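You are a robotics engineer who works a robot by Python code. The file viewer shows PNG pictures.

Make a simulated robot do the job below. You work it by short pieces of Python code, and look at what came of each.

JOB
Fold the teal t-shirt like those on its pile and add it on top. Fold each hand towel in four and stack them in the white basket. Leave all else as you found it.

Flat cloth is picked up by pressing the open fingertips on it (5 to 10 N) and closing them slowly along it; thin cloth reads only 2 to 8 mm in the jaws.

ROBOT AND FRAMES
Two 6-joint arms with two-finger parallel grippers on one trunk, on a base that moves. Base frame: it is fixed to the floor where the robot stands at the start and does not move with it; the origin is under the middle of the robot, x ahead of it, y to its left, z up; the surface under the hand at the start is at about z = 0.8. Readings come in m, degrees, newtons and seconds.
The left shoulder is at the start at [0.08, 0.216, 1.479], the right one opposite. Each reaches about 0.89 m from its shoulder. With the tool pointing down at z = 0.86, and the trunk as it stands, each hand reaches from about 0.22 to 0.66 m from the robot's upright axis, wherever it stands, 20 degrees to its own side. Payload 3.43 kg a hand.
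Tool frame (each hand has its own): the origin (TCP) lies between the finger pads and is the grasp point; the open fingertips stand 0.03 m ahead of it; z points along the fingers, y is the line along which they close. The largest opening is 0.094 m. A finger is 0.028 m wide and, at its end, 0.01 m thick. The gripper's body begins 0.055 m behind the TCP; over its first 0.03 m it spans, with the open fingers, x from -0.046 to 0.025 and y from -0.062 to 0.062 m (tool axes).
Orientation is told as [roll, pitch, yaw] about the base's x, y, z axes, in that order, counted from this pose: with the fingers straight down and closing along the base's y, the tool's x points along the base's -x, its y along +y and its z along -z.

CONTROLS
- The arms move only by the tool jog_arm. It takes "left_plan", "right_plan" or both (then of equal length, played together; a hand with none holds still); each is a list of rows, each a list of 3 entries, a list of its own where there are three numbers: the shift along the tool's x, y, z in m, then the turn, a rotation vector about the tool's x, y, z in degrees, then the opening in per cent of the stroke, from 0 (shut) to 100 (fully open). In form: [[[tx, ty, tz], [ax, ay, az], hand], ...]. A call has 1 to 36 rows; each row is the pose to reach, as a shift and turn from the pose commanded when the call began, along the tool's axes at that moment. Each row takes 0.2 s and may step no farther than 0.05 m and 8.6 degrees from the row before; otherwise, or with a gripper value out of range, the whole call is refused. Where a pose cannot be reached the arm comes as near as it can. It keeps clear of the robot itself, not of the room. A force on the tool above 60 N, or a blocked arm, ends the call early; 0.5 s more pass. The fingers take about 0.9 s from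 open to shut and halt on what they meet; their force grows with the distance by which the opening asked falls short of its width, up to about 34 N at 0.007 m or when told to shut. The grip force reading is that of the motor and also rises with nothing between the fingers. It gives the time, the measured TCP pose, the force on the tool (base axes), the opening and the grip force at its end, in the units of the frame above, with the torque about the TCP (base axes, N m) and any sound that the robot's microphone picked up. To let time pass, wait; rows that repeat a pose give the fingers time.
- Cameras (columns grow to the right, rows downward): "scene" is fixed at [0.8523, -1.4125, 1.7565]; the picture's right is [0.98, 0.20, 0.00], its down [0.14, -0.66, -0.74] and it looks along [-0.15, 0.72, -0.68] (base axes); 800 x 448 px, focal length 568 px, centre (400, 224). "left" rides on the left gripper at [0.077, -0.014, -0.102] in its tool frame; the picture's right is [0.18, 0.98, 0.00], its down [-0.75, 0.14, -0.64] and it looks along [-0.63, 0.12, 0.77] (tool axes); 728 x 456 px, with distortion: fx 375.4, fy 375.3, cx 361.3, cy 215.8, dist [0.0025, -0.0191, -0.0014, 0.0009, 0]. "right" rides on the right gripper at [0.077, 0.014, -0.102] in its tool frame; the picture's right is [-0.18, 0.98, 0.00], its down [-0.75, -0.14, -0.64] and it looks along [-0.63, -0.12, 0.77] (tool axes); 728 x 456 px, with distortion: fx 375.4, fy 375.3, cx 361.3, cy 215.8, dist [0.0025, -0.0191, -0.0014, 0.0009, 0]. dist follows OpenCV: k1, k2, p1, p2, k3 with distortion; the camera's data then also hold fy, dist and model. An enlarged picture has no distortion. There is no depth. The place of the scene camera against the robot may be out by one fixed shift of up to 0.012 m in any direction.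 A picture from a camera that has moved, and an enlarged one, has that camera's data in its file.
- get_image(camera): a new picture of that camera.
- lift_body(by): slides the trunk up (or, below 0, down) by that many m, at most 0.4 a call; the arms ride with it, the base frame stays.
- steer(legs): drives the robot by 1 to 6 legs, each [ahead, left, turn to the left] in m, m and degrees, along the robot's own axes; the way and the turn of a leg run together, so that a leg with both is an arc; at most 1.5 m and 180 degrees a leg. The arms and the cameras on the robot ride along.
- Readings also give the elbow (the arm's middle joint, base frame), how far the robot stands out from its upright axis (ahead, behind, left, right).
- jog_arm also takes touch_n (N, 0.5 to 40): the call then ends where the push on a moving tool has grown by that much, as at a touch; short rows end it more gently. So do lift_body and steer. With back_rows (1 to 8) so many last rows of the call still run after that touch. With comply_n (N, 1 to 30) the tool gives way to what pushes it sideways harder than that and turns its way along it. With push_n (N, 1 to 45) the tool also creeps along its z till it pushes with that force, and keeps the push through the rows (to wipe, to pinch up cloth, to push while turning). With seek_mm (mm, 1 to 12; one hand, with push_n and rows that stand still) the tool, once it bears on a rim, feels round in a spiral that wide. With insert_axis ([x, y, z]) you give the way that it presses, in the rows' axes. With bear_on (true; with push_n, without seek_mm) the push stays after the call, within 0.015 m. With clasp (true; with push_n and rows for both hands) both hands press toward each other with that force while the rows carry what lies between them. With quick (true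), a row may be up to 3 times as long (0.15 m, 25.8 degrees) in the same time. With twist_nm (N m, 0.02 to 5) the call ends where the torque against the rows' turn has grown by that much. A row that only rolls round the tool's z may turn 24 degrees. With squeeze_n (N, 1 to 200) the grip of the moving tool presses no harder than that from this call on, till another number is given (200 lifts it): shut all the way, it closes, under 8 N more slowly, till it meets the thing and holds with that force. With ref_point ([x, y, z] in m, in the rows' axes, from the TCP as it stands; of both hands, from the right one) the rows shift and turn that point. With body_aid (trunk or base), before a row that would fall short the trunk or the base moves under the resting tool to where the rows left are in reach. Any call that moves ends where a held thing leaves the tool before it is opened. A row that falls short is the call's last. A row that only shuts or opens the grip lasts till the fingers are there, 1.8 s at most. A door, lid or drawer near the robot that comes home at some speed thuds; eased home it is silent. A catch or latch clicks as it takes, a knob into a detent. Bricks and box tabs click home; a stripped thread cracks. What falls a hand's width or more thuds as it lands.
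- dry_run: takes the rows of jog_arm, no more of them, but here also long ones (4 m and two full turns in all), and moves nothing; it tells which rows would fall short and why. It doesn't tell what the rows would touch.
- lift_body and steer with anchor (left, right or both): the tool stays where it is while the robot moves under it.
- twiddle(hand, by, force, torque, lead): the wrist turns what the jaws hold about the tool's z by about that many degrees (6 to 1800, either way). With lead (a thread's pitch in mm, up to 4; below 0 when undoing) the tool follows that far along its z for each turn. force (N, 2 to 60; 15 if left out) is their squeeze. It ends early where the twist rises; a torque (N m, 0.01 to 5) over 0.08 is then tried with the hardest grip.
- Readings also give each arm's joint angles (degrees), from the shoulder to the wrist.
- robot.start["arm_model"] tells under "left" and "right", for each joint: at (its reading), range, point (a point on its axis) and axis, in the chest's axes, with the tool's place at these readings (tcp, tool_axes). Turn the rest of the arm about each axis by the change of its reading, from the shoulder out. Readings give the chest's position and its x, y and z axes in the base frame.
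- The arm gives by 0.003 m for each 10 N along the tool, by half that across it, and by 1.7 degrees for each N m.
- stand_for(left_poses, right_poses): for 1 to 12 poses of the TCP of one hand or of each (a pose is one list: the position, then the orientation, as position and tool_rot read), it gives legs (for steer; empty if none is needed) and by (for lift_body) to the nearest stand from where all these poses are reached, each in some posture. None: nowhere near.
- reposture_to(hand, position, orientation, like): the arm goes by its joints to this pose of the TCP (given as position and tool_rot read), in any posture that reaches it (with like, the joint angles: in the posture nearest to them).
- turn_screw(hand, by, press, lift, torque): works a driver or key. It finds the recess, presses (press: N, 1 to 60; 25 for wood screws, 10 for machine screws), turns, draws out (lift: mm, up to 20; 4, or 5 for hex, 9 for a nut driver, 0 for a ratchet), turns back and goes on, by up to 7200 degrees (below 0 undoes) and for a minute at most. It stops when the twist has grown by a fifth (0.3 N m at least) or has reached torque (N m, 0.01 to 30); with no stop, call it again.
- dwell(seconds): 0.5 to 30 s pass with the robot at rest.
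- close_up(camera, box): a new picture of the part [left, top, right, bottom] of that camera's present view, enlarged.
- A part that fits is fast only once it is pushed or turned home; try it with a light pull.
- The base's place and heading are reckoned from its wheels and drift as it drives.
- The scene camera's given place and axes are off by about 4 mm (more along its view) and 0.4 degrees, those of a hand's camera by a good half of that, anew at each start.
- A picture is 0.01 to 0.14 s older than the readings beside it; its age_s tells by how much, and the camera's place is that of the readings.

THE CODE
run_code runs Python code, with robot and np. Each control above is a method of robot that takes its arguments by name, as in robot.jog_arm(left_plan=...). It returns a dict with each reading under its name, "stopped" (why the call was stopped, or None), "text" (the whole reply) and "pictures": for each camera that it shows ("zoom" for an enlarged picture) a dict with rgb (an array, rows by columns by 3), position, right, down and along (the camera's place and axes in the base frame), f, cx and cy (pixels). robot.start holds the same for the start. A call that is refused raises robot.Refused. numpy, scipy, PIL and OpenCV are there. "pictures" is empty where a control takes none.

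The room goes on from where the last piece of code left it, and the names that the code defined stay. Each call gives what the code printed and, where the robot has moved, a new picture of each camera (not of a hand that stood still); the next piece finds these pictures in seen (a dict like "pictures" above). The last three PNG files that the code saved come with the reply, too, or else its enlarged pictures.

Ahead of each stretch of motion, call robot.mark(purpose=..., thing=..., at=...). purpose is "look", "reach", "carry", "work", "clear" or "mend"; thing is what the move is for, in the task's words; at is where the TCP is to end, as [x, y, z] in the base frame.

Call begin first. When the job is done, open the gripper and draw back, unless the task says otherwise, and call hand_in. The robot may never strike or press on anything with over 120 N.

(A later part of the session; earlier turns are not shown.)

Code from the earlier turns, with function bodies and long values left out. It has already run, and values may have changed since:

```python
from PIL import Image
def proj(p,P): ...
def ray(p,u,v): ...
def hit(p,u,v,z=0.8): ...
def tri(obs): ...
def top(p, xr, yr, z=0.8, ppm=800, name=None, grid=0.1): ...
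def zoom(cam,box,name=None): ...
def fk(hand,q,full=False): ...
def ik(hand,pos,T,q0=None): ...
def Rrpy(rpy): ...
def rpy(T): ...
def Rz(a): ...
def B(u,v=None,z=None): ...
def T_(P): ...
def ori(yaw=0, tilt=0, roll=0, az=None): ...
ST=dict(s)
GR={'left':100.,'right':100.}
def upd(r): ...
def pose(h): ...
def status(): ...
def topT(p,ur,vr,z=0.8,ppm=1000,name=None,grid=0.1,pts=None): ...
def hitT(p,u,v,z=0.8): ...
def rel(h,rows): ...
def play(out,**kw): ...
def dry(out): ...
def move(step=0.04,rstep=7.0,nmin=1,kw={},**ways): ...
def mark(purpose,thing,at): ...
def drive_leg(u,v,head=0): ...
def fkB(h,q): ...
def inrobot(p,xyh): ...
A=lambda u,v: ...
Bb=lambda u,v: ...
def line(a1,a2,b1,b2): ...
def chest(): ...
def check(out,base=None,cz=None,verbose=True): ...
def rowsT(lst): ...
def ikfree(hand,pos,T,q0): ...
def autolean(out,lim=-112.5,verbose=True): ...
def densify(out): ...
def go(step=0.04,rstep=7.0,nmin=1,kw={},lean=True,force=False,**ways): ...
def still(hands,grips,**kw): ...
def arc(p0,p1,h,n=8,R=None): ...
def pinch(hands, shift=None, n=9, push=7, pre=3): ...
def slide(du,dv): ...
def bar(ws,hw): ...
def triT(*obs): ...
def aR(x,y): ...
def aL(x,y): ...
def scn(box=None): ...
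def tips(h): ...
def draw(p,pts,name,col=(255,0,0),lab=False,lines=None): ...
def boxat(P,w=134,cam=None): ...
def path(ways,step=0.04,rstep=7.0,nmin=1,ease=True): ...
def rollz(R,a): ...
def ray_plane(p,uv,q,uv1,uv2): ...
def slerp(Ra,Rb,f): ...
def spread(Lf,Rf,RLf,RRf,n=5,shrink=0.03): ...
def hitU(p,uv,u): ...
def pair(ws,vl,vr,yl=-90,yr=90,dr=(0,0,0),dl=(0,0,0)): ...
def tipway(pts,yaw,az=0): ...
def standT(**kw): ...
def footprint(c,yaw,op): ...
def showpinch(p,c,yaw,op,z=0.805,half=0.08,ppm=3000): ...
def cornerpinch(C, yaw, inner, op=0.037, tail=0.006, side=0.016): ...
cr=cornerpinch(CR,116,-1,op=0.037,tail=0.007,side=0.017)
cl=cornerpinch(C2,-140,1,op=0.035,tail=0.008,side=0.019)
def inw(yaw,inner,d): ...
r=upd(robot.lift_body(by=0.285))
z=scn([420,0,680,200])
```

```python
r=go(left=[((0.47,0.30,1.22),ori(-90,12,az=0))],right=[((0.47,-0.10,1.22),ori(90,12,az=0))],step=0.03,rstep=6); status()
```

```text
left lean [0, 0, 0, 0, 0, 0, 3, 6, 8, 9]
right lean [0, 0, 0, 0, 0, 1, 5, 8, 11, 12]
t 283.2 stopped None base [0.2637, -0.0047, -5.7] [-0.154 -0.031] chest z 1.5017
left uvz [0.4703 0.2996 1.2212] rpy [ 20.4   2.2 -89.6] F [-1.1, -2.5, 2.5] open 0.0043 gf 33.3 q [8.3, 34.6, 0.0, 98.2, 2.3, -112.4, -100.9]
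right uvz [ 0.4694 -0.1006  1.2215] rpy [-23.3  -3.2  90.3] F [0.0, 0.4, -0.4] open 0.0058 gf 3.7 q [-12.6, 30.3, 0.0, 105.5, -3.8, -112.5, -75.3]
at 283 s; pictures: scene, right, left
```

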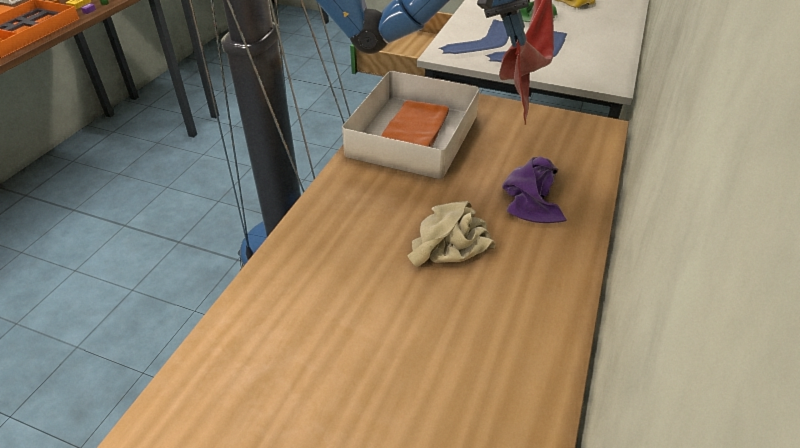

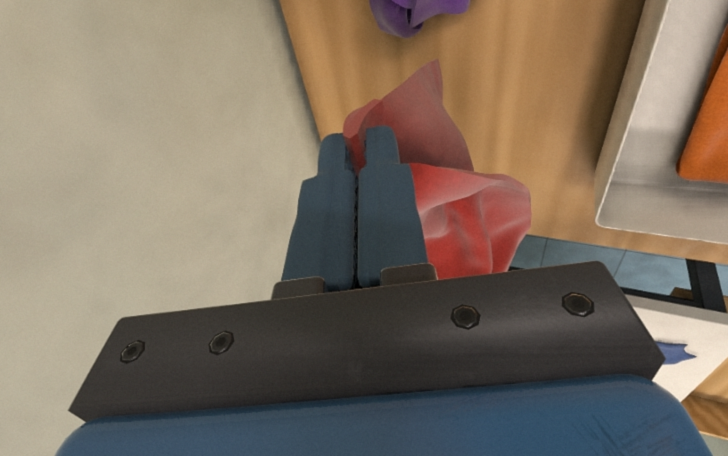

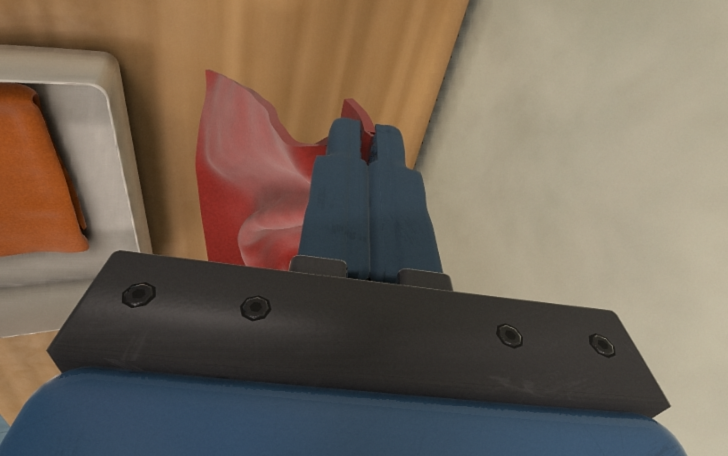

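```python
mark('carry','red hand towel',(0.2,-0.45,1.22))
leg=drive_leg(-0.42,-0.72,0); print(leg)
r=upd(robot.steer(legs=[leg])); r=upd(robot.dwell(seconds=1.0)); status()
z=scn([150,30,480,340]); Image.fromarray(z['rgb']).save('z1.png')
```

```text
[-0.2892, -0.6799, -3.9]
t 289.8 stopped None base [-0.1033, -0.6374, -10.4] [-0.41  -0.716] chest z 1.5017
left uvz [ 0.2328 -0.434   1.2211] rpy [ 20.4   1.7 -94.1] F [0.6, -2.8, 0.6] open 0.0043 gf 33.8 q [8.5, 34.7, 0.0, 98.2, 2.8, -112.5, -100.7]
right uvz [ 0.2008 -0.8326  1.2209] rpy [-23.6  -3.2  86. ] F [-0.1, -0.4, -1.2] open 0.0058 gf 3.7 q [-12.7, 30.1, 0.0, 105.7, -3.9, -112.2, -75.4]
at 290 s; pictures: scene, right, left, z1.png
```

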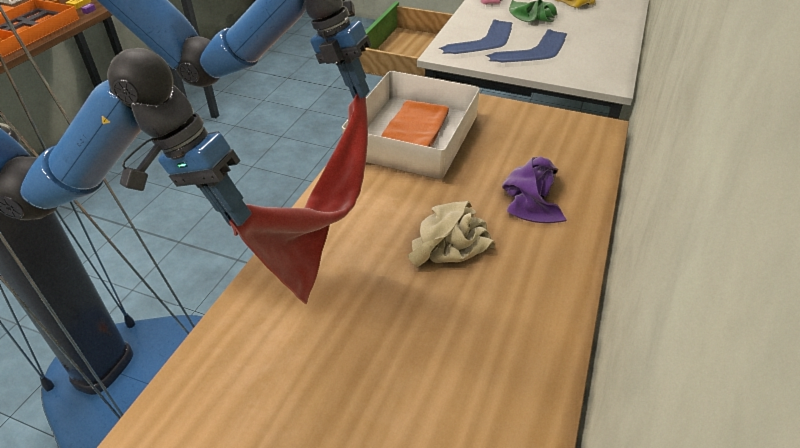

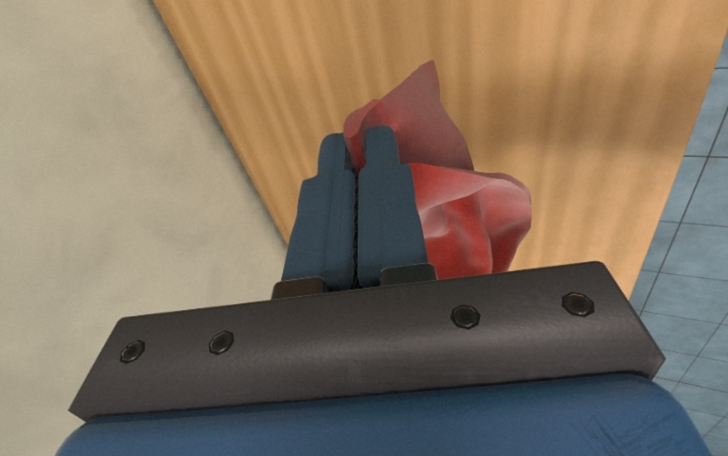

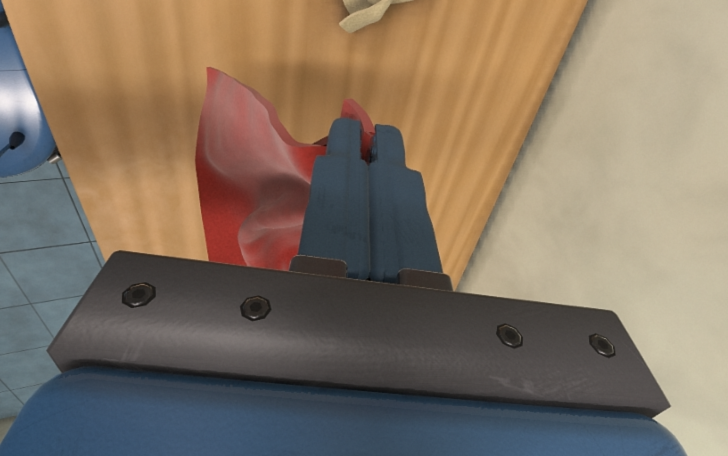

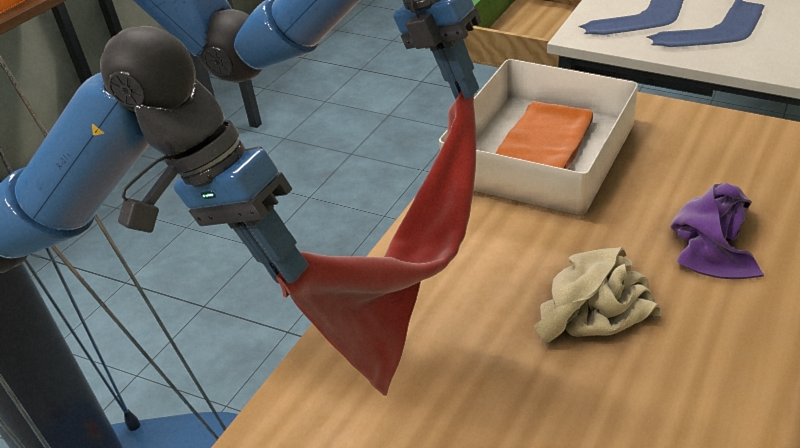

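```python
mark('mend','red hand towel',(0.27,-0.50,0.92))
r=upd(robot.lift_body(by=-0.09))
W=pair([(0.12,1.125,28),(0.06,1.10,28),(0.11,1.05,18),(0.20,0.975,6),(0.27,0.915,0)],-0.50,-0.955)
r=go(step=0.03,**W); status()
sc2=scn(); topT(sc2,(-0.05,0.45),(-1.05,-0.35),z=0.804,ppm=1200,name='top.png',grid=0.05);
```

```text
left lean [1, 2, 3, 3, 3, 3, 3, 2, 2, 1, 0, 0, 0, 0, 0, 0, 0, 0]
right lean [0, 1, 2, 2, 2, 3, 3, 1, 1, 0, 0, 0, 0, 0, 0, 0, 0, 0]
t 296.7 stopped None base [-0.1034, -0.6374, -10.4] [-0.411 -0.716] chest z 1.4118
left uvz [ 0.2693 -0.5001  0.9152] rpy [  0.4  -0.1 -90. ] F [-0.9, -1.5, -0.3] open 0.0043 gf 33.9 q [0.9, 45.5, 0.0, 39.6, 0.1, -84.7, -90.3]
right uvz [ 0.2688 -0.9548  0.9153] rpy [ 0.   0.  90.1] F [2.0, 1.7, 1.8] open 0.0058 gf 3.6 q [1.4, 47.6, 0.0, 35.5, 0.0, -83.2, -92.1]
at 297 s; pictures: scene, right, left, top.png
```

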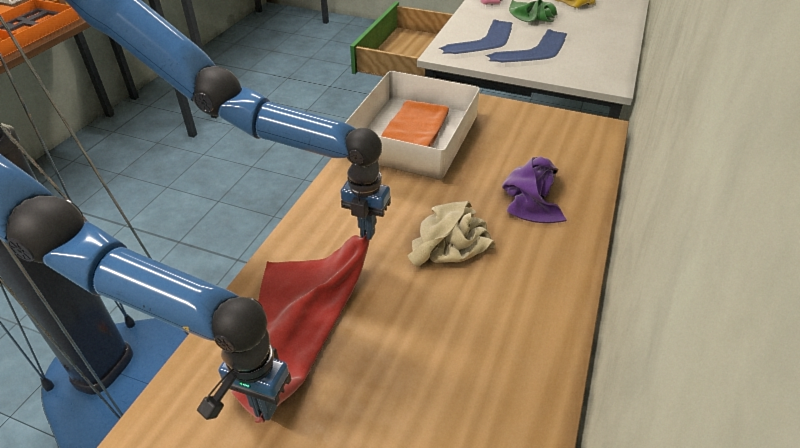

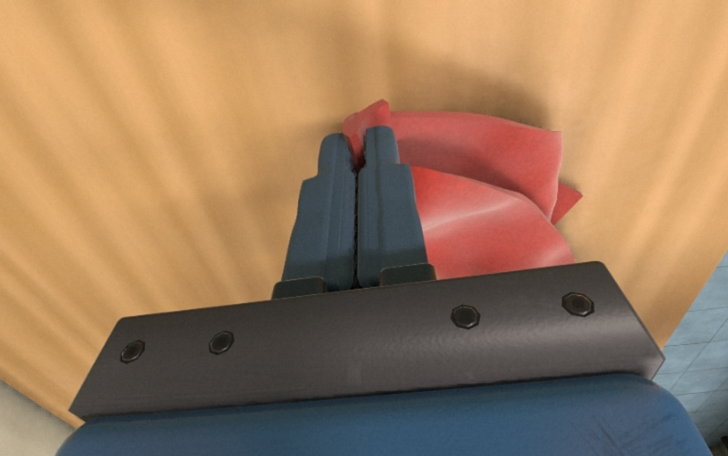

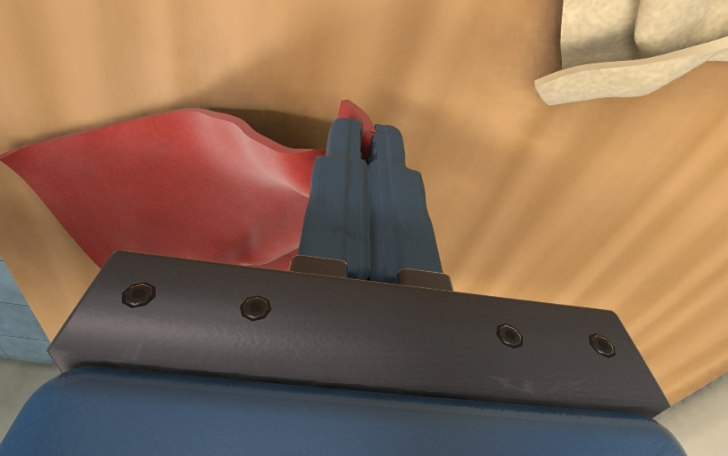

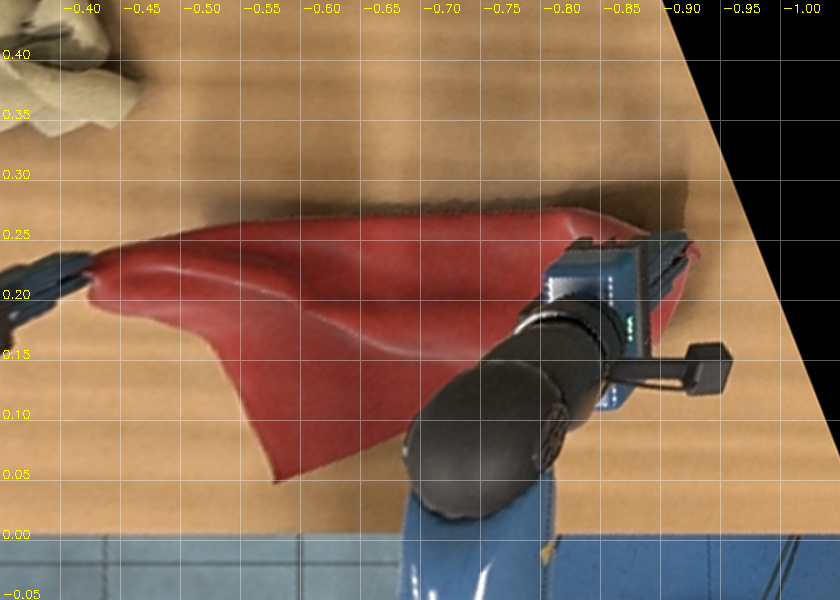

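```python
mark('reach','red hand towel',(0.077,-0.585,0.835))
r=go(left=[((0.28,-0.485,0.865),ori(-90))],step=0.03)
r=still(['left'],[42])
r=go(left=[((0.275,-0.475,0.905),None),((0.17,-0.53,0.925),ori(-78),40),((0.077,-0.58,0.885),ori(-67),39)],step=0.035); status()
pl_=robot.get_image(camera='left')['pictures']['left']
```

```text
left lean [0, 4, 6]
t 301.6 stopped None base [-0.1033, -0.6374, -10.4] [-0.41  -0.716] chest z 1.4118
left uvz [ 0.0768 -0.5802  0.8851] rpy [  0.3  -0.4 -67. ] F [-0.5, -1.1, 1.7] open 0.0362 gf 0.0 q [-10.1, 9.0, 0.0, 93.1, 0.1, -101.7, -56.3]
right uvz [ 0.2694 -0.9549  0.9148] rpy [ 0.   0.  90.1] F [-1.8, -1.3, 0.0] open 0.0058 gf 3.5 q [1.4, 47.5, 0.0, 35.7, 0.0, -83.2, -92.1]
at 302 s; pictures: scene, left
```

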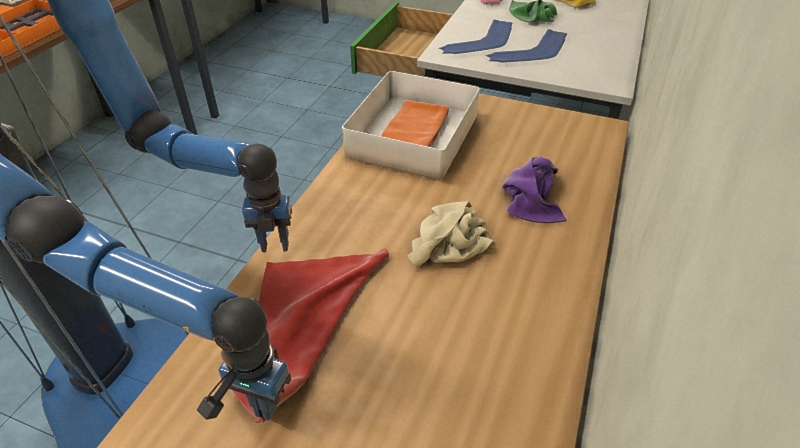

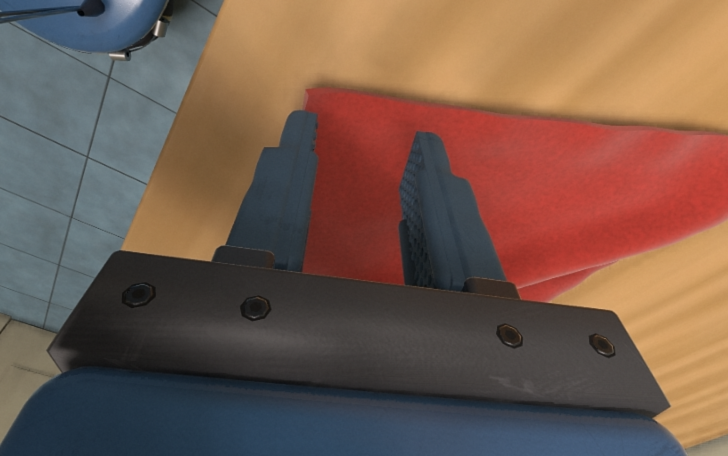

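```python
C=hitT(seen['left'],306,89,0.805)
az=lambda d: float(np.degrees(np.arctan2(d[1],d[0])))
a1=az(hitT(seen['left'],303,270,0.805)-C); a2=az(hitT(seen['left'],470,108,0.805)-C); print(C,a1,a2)
yaw=(a1+a2-90)/2; cl=cornerpinch(C,yaw,1,op=0.036,tail=0.007,side=0.017)
r=go(left=[((*cl,0.837),ori(yaw))],step=0.025,lean=False)
mark('work','red hand towel',(*cl,0.834))
r=pinch(['left'],dict(left=inw(yaw,1,0.006)),pre=5,n=6,push=7); status()
```

```text
[ 0.05150616 -0.58926993  0.805     ] -62.843384940904706 26.58295318124407
t 305.6 stopped None base [-0.1034, -0.6375, -10.4] [-0.411 -0.716] chest z 1.4118
left uvz [ 0.086  -0.5908  0.8337] rpy [ -0.2   0.  -63.3] F [-3.3, -1.7, 6.5] open 0.0065 gf 3.3 q [-11.2, 11.3, 0.0, 80.8, 0.1, -92.3, -51.5]
right uvz [ 0.2685 -0.9553  0.9153] rpy [ 0.   0.  90.1] F [-0.8, -0.9, 1.5] open 0.0058 gf 3.9 q [1.4, 47.5, 0.0, 35.7, 0.0, -83.2, -92.1]
at 306 s; pictures: scene, left
```

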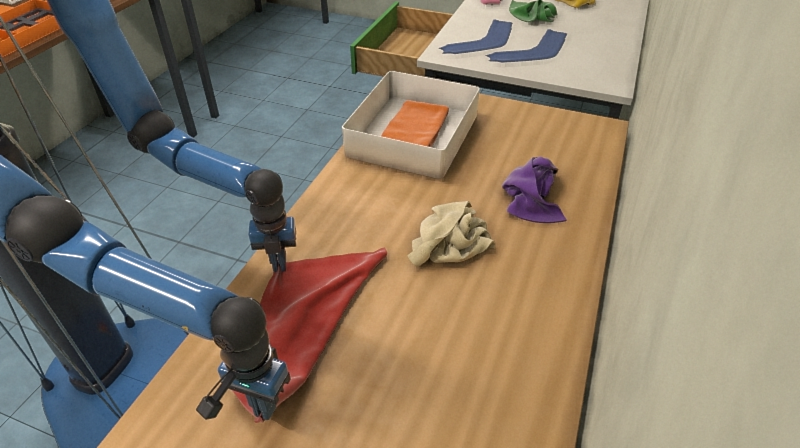

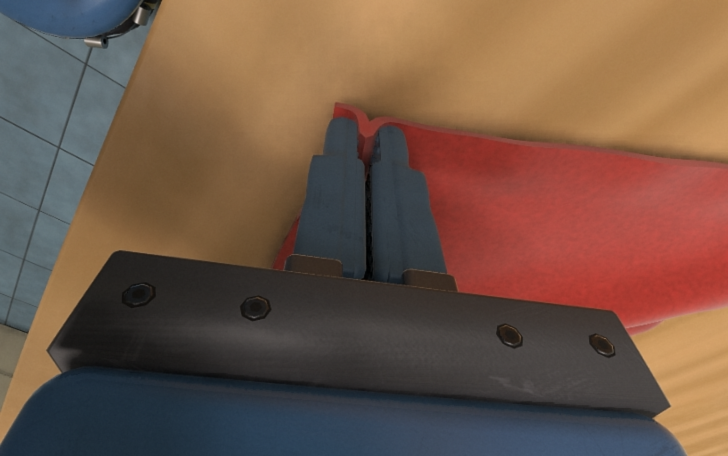

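```python
mark('work','red hand towel',(0.10,-0.50,1.14))
r=go(left=[((0.10,-0.57,0.93),ori(-70)),((0.12,-0.525,1.06),ori(-85,14,az=0)),((0.09,-0.50,1.14),ori(-90,30,az=0))],
     right=[((0.25,-0.945,0.98),ori(90)),((0.17,-0.935,1.08),ori(90,16,az=0)),((0.09,-0.925,1.14),ori(90,30,az=0))],step=0.035); status()
z=scn([130,80,460,380]); Image.fromarray(z['rgb']).save('z1.png')
```

```text
left lean [0, 0, 0, 0, 0, 3, 5, 6, 5, 5, 5]
right lean [0, 0, 0, 0, 0, 0, 2, 4, 5, 5, 5]
t 308.2 stopped None base [-0.1034, -0.6374, -10.4] [-0.411 -0.716] chest z 1.4118
left uvz [ 0.0911 -0.4998  1.137 ] rpy [ 34.3   0.1 -89.9] F [-1.1, -2.4, 1.1] open 0.0041 gf 34.0 q [1.1, 10.0, 0.0, 136.7, 0.1, -112.3, -90.3]
right uvz [ 0.0909 -0.9243  1.1397] rpy [-34.5   0.1  90. ] F [0.5, 0.8, 0.9] open 0.0058 gf 3.7 q [-2.5, 10.8, 0.0, 136.2, -1.3, -112.4, -89.0]
at 308 s; pictures: scene, right, left, z1.png
```

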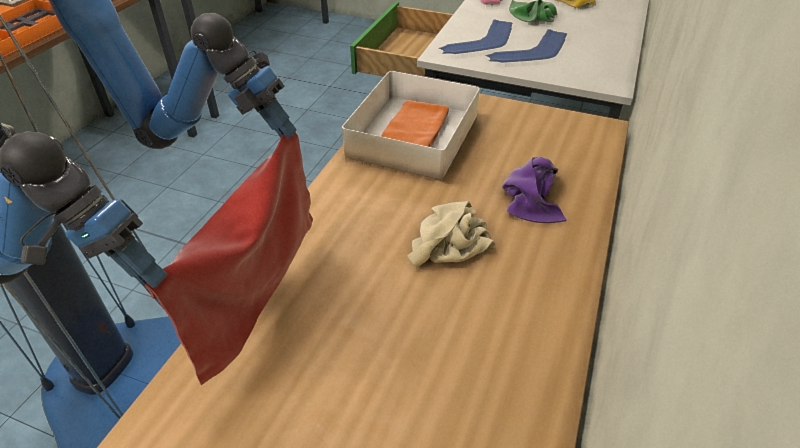

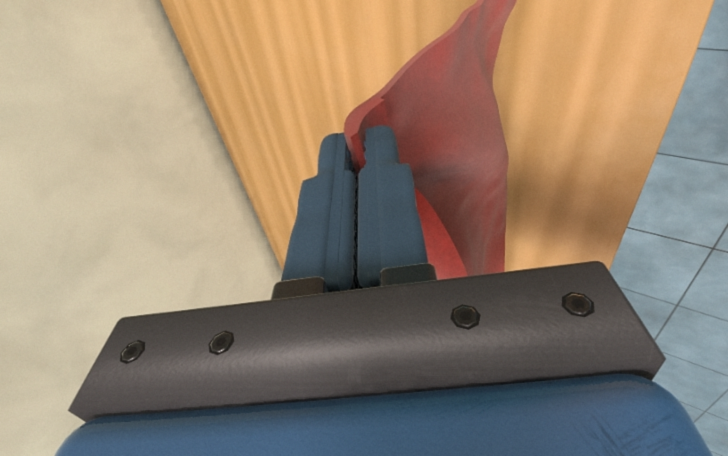

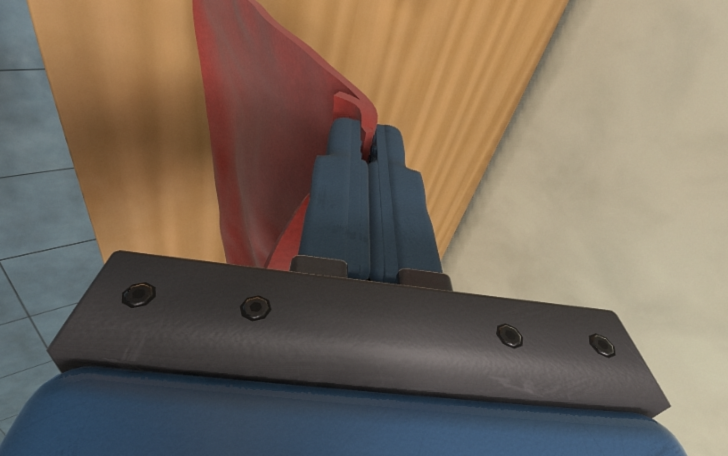

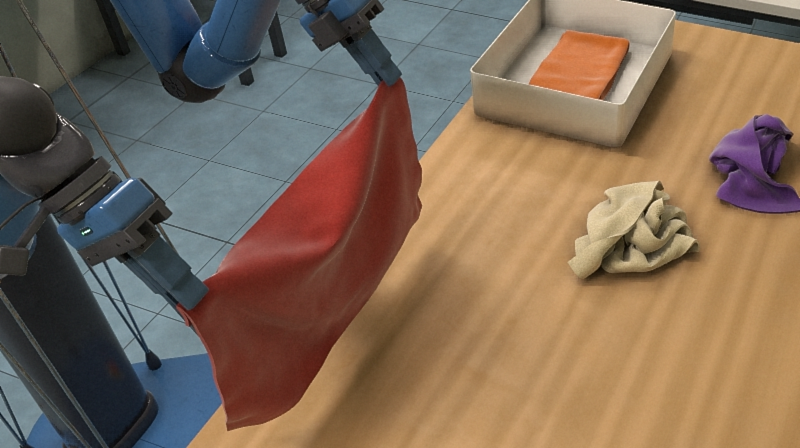

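```python
mark('work','red hand towel',(0.26,-0.495,0.95))
W=pair([(0.035,1.105,31),(0.06,1.06,22),(0.165,1.0,8),(0.26,0.95,0)],-0.495,-0.93)
r=go(step=0.028,**W); status()
sc2=scn(); topT(sc2,(-0.05,0.45),(-1.05,-0.35),z=0.804,ppm=1200,name='top.png',grid=0.05);
```

```text
left lean [1, 1, 0, 0, 0, 0, 0, 0, 0, 0, 0, 0, 0, 0]
right lean [1, 1, 0, 0, 0, 0, 0, 0, 0, 0, 0, 0, 0, 0]
t 312.5 stopped None base [-0.1034, -0.6374, -10.4] [-0.411 -0.716] chest z 1.4118
left uvz [ 0.2614 -0.495   0.9502] rpy [  0.6   0.1 -90. ] F [-1.1, -1.0, -1.5] open 0.0041 gf 33.9 q [1.3, 41.7, 0.0, 53.0, -0.1, -94.1, -90.7]
right uvz [ 0.2604 -0.9297  0.9505] rpy [-0.3 -0.2 90. ] F [0.5, -0.5, -0.2] open 0.0038 gf 33.6 q [-1.0, 42.8, 0.0, 51.0, 0.2, -93.5, -89.6]
at 313 s; pictures: scene, right, left, top.png
```

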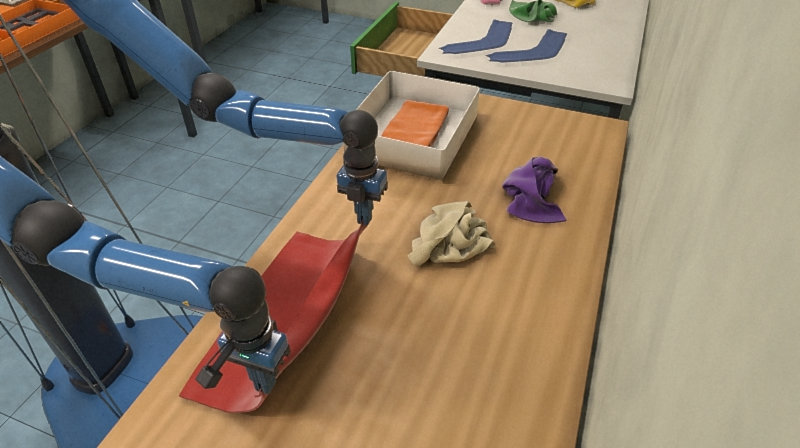

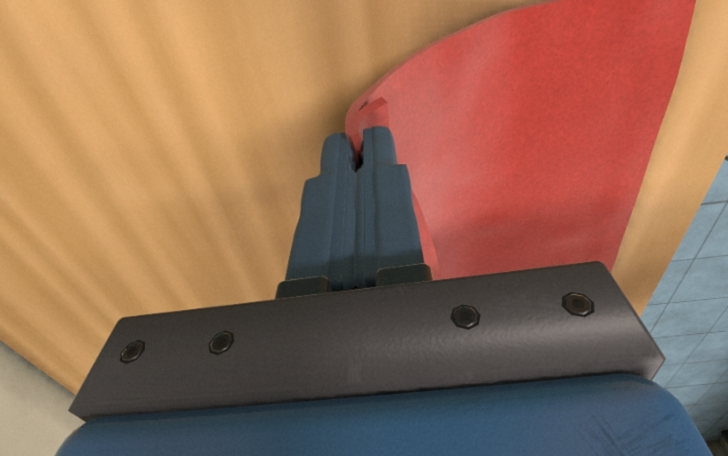

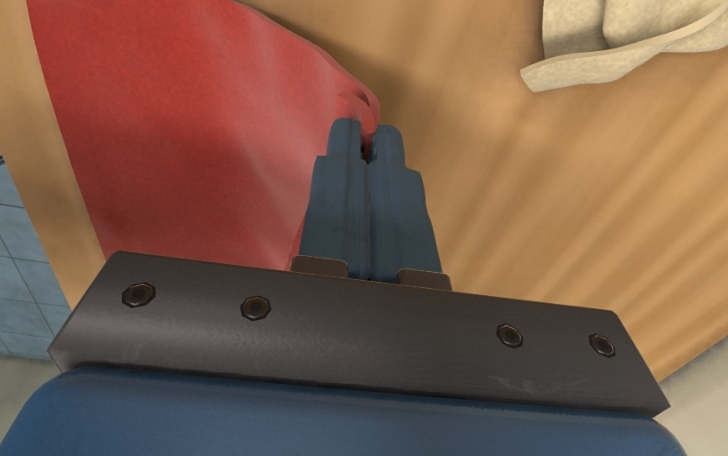

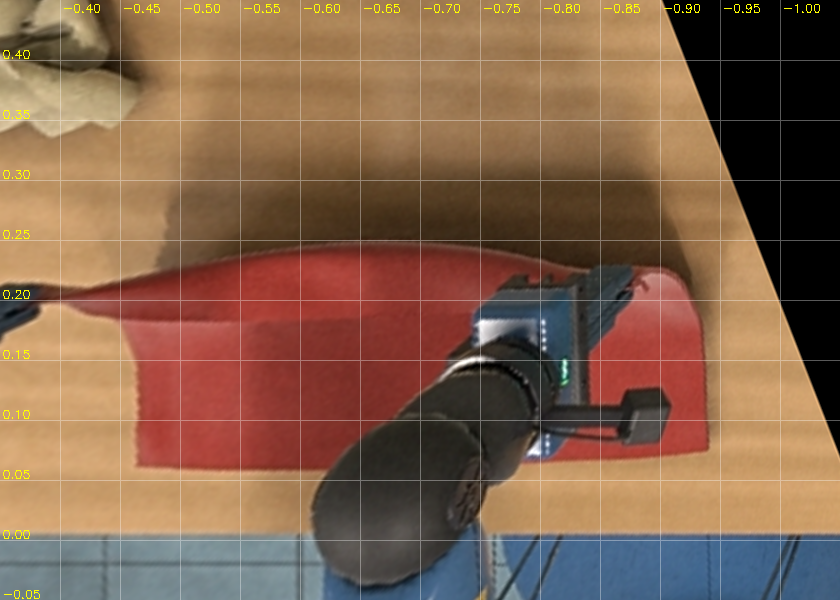

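```python
eL=[hitT(seen['left'],*uv,0.804).round(3).tolist() for uv in [(30,0),(105,260)]];eR=[hitT(seen['right'],*uv,0.804).round(3).tolist() for uv in [(695,0),(612,270)]]; print(eL,eR)
def foldback(ul,ur,vl,vr,tab=0.04,lean=10,top=0.92,u0=0.26):
    W={}
    for h,ue,v,yaw in(('left',ul,vl,-90),('right',ur,vr,90)):
        e=ue+tab
        W[h]=tipway([((e+0.085,v,top-0.008),5),((e+0.025,v,0.88),10),((e-0.008,v,0.842),lean),((e,v,0.815),lean)],yaw)
    return W
mark('work','red hand towel',(0.10,-0.494,0.845))
r=go(step=0.022,**foldback(0.064,0.073,-0.494,-0.931)); status()
sc2=scn(); topT(sc2,(-0.05,0.45),(-1.05,-0.35),z=0.808,ppm=1200,name='top.png',grid=0.05);
```

```text
[[0.067, -0.494, 0.804], [0.058, -0.718, 0.804]] [[0.064, -0.929, 0.804], [0.058, -0.689, 0.804]]
t 315.4 stopped None base [-0.1033, -0.6375, -10.4] [-0.41  -0.716] chest z 1.4119
left uvz [ 0.0981 -0.4939  0.848 ] rpy [ 10.1   0.  -90. ] F [-1.7, -1.9, 4.7] open 0.0041 gf 34.5 q [1.9, 5.6, 0.0, 90.0, 0.2, -85.6, -91.3]
right uvz [ 0.1069 -0.9309  0.8446] rpy [-9.8 -0.1 90. ] F [-0.9, 0.3, -0.9] open 0.0038 gf 34.0 q [-1.1, 7.9, 0.0, 86.6, 0.0, -84.8, -89.5]
at 315 s; pictures: scene, right, left, top.png
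```

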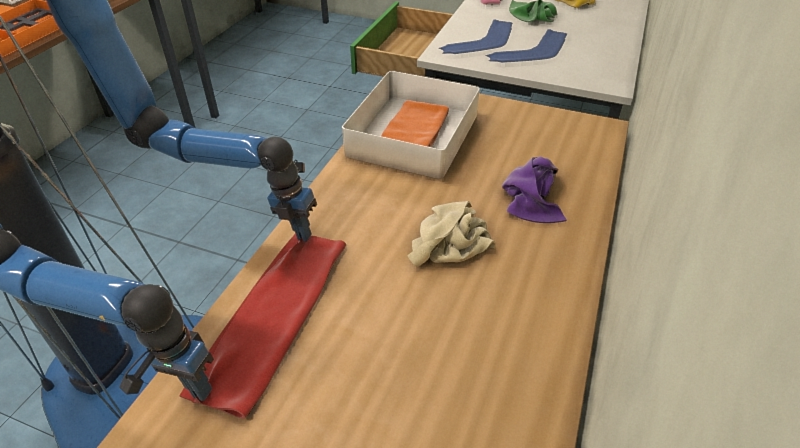

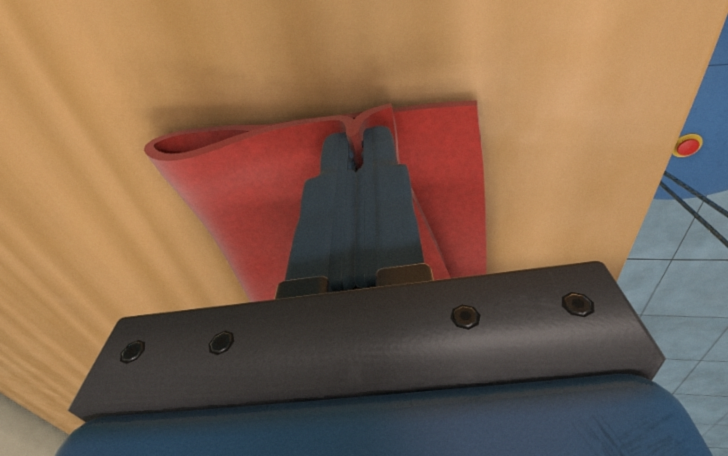

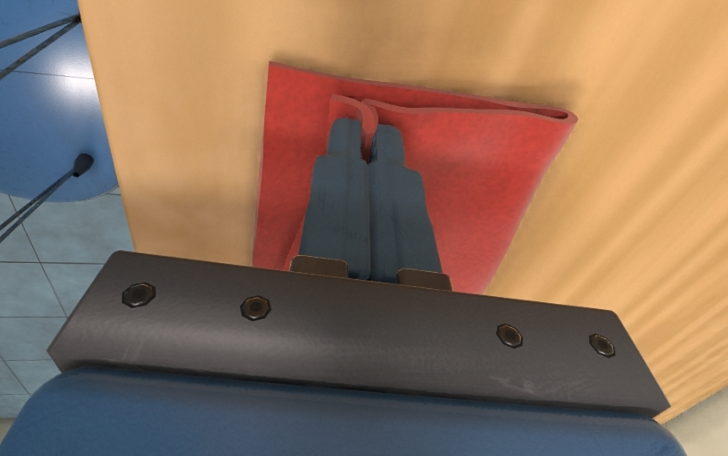

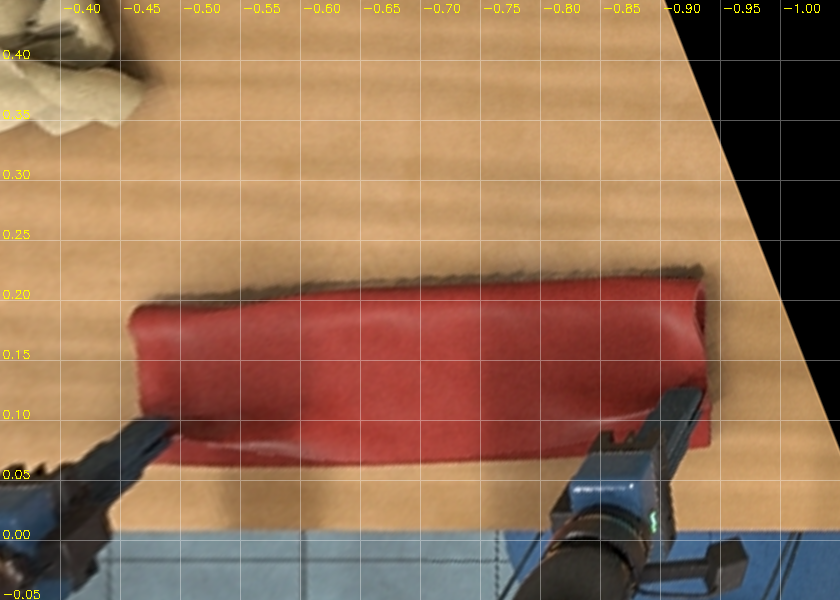

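```python
def release_fold():
    L0=T_(pose('left')[0]);R0_=T_(pose('right')[0])
    return go(left=[(L0+[-0.004,0,0.001],None,25),(L0+[-0.014,0,0.003],None,52),(L0+[-0.02,0,0.03],None,55)],
              right=[(R0_+[-0.004,0,0.001],None,25),(R0_+[-0.014,0,0.003],None,52),(R0_+[-0.02,0,0.03],None,55)],step=0.007)
mark('clear','red hand towel',(0.08,-0.494,0.88))
r=release_fold()
mark('reach','red hand towel',(0.137,-0.712,0.84))
r=go(left=[((0.10,-0.56,0.92),ori(-55),65),((0.135,-0.712,0.895),ori(2),72)],right=[((0.11,-0.98,0.96),None,60),((0.12,-1.02,1.02),None,60)],rstep=8.2); status()
sc2=scn(); topT(sc2,(-0.05,0.45),(-1.05,-0.35),z=0.808,ppm=1200,name='top.png',grid=0.05)
pl_=robot.get_image(camera='left')['pictures']['left']; topT(pl_,(-0.05,0.45),(-1.05,-0.35),z=0.808,ppm=1200,name='topl.png',grid=0.05);
```

```text
right lean [0, 0, 0, 0, 0, 0, 0, 0, 0, 0, 1, 2, 2]
t 320.4 stopped None base [-0.1033, -0.6375, -10.4] [-0.41  -0.716] chest z 1.4118
left uvz [ 0.135 -0.713  0.894] rpy [0.2 0.1 2. ] F [-0.4, -1.2, 0.9] open 0.0674 gf 0.1 q [-23.8, 25.6, 0.0, 70.7, -0.1, -96.5, 26.4]
right uvz [ 0.12   -1.0199  1.0204] rpy [-11.5   0.3  90. ] F [0.2, -0.2, 0.7] open 0.0569 gf 0.0 q [11.0, 16.3, 0.0, 107.8, 2.2, -112.7, -100.6]
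at 320 s; pictures: scene, right, left, top.png, topl.png
```

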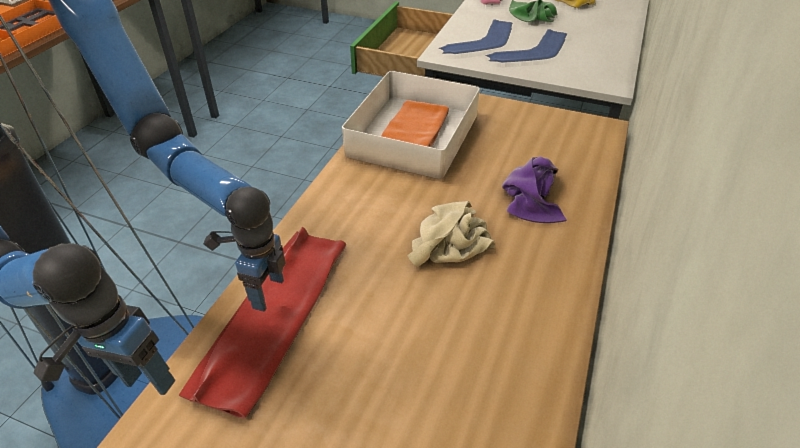

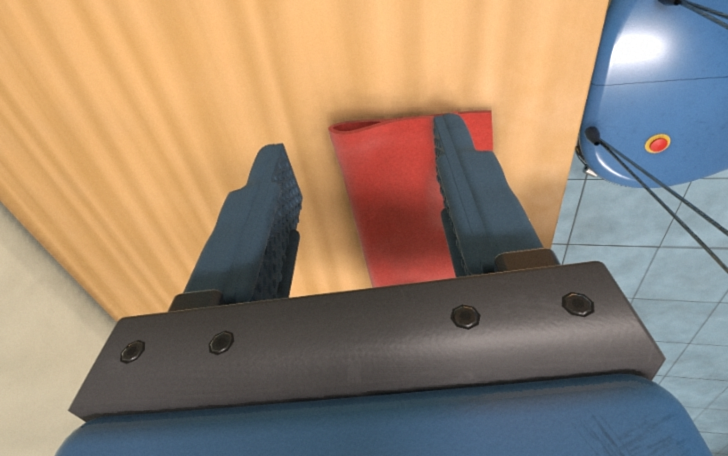

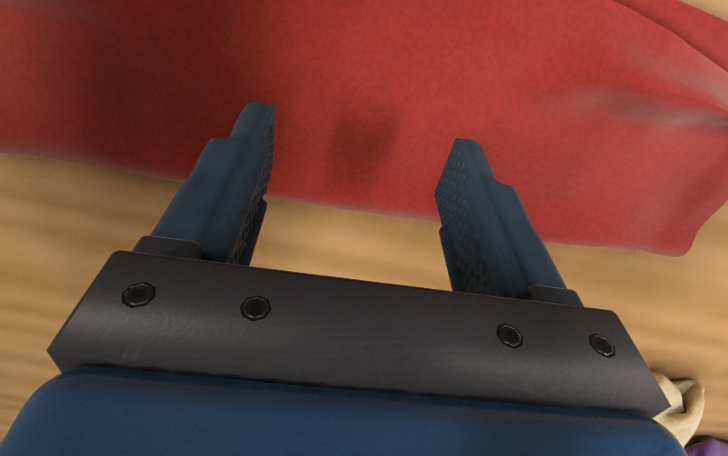

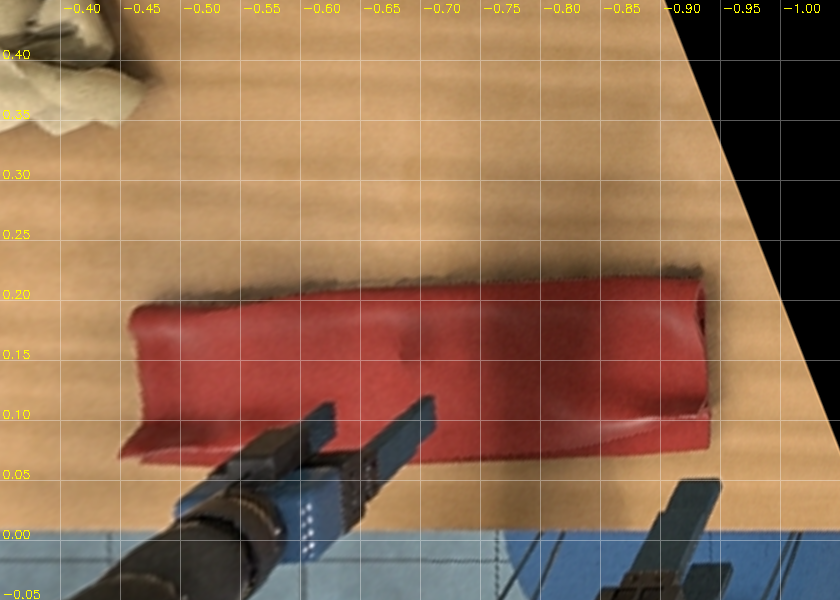

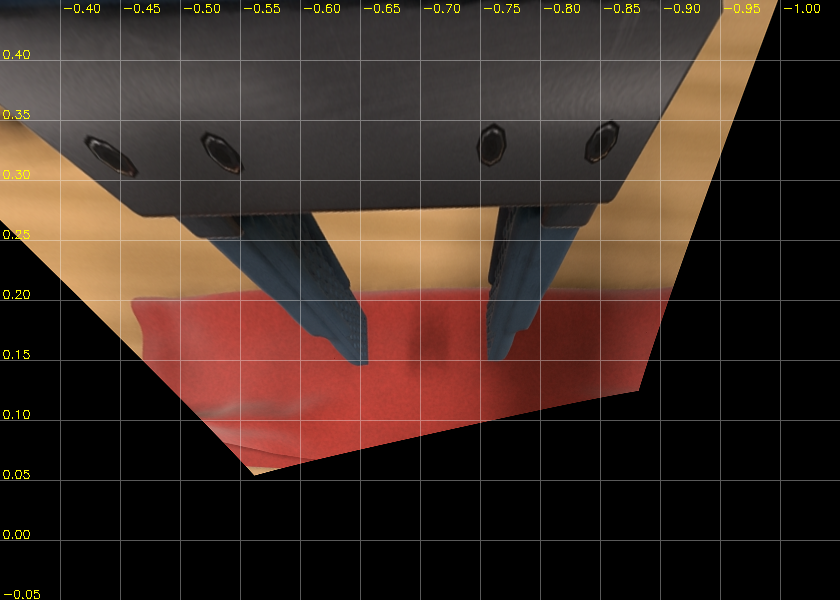

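```python
print(hitT(seen['right'],492,111,0.805).round(3),hitT(seen['left'],686,255,0.815).round(3))
za=scn([160,370,280,440]); zb=scn([265,210,385,280]); Image.fromarray(np.vstack([za['rgb'],zb['rgb']])).save('a.png')
r=go(left=[((0.134,-0.709,0.843),ori(0.7))],step=0.03,lean=False)
mark('work','red hand towel',(0.134,-0.709,0.838))
r=pinch(['left'],None,pre=6,n=4,push=9); status()
if ST['left_opening']>0.0085:
    mark('carry','red hand towel',(0.19,0.14,0.875))
    r=go(left=[((0.14,-0.705,0.93),ori(0)),((0.185,-0.62,1.10),ori(0))],step=0.035); status()
    z=scn([200,120,440,380]); Image.fromarray(z['rgb']).save('z1.png')
```

```text
[ 0.065 -0.943  0.805] [ 0.194 -0.467  0.815]
t 325.0 stopped None base [-0.1033, -0.6374, -10.4] [-0.41  -0.716] chest z 1.4118
left uvz [ 0.1348 -0.7083  0.8374] rpy [-0.1 -0.3  0.7] F [-1.0, -2.1, 9.9] open 0.0096 gf 32.6 q [-23.3, 26.2, 0.0, 59.4, 0.0, -85.4, 24.6]
right uvz [ 0.1188 -1.0196  1.0209] rpy [-11.6   0.3  90. ] F [1.0, -0.8, -0.5] open 0.0569 gf 0.0 q [11.0, 16.3, 0.0, 107.8, 2.2, -112.7, -100.6]
left lean [0, 0, 0, 0, 0, 3, 9, 14, 18, 20]
t 327.5 stopped None base [-0.1033, -0.6375, -10.4] [-0.41  -0.716] chest z 1.4118
left uvz [ 0.1851 -0.6198  1.0952] rpy [ -4.2 -19.    0.6] F [0.0, -1.0, 0.9] open 0.0084 gf 28.6 q [-12.3, 26.9, 0.0, 104.8, -0.2, -112.2, 12.7]
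right uvz [ 0.1199 -1.0199  1.0203] rpy [-11.5   0.3  90. ] F [0.1, -0.1, 1.0] open 0.0569 gf 0.1 q [11.0, 16.3, 0.0, 107.8, 2.2, -112.7, -100.6]
at 328 s; pictures: scene, left, a.png, z1.png
```

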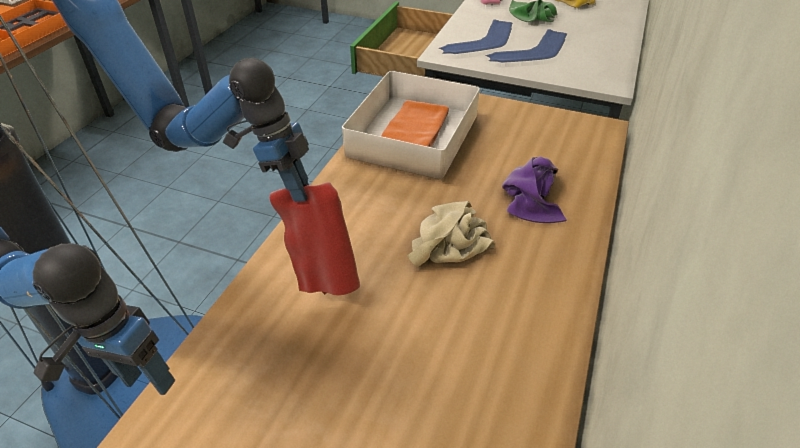

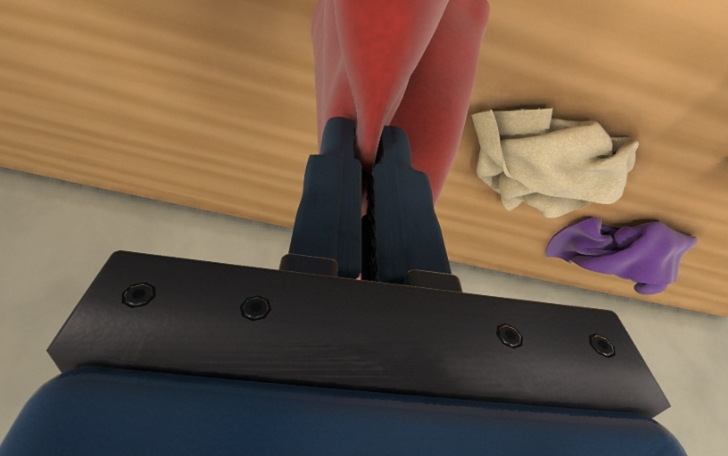

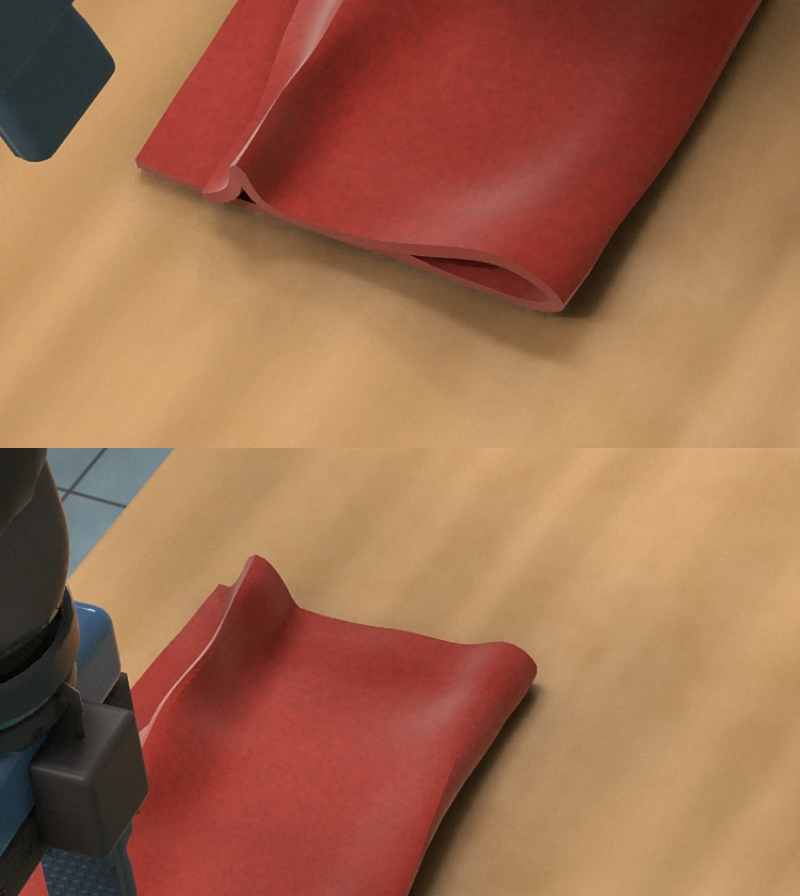

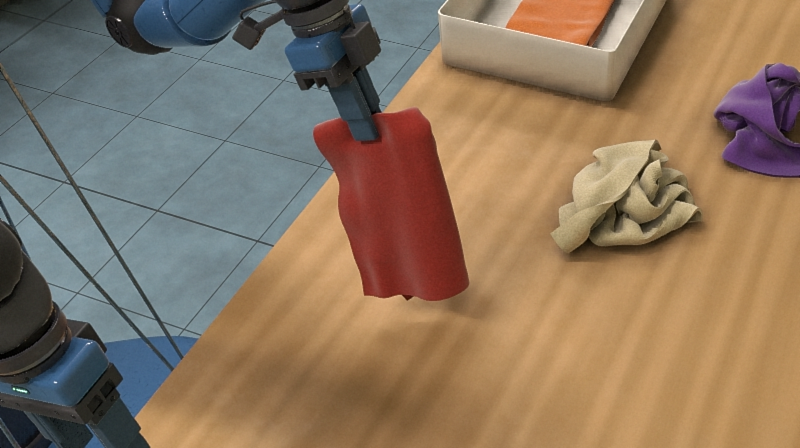

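```python
r=slide(0.0,0.43); status()
z=scn([290,20,520,200]); draw(z,np.vstack([tips('left')]),'z1.png')
pl_=robot.get_image(camera='left')['pictures']['left']
topT(pl_,(-0.05,0.45),(-0.3,0.35),z=0.897,ppm=1000,name='top.png',grid=0.05);
```

```text
t 332.8 stopped None base [-0.0335, -0.2112, -10.3] [-0.413 -0.284] chest z 1.4118
left uvz [ 0.1843 -0.1864  1.0949] rpy [ -4.5 -19.    0.8] F [-2.0, -0.6, 1.4] open 0.0084 gf 28.6 q [-12.2, 26.7, 0.0, 104.9, 0.1, -112.1, 12.9]
right uvz [ 0.1194 -0.5858  1.0197] rpy [-11.6   0.4  90. ] F [-1.4, -1.0, -0.1] open 0.0569 gf 0.2 q [10.9, 16.1, 0.0, 108.0, 2.0, -112.6, -100.6]
at 333 s; pictures: scene, right, left, z1.png, top.png
```

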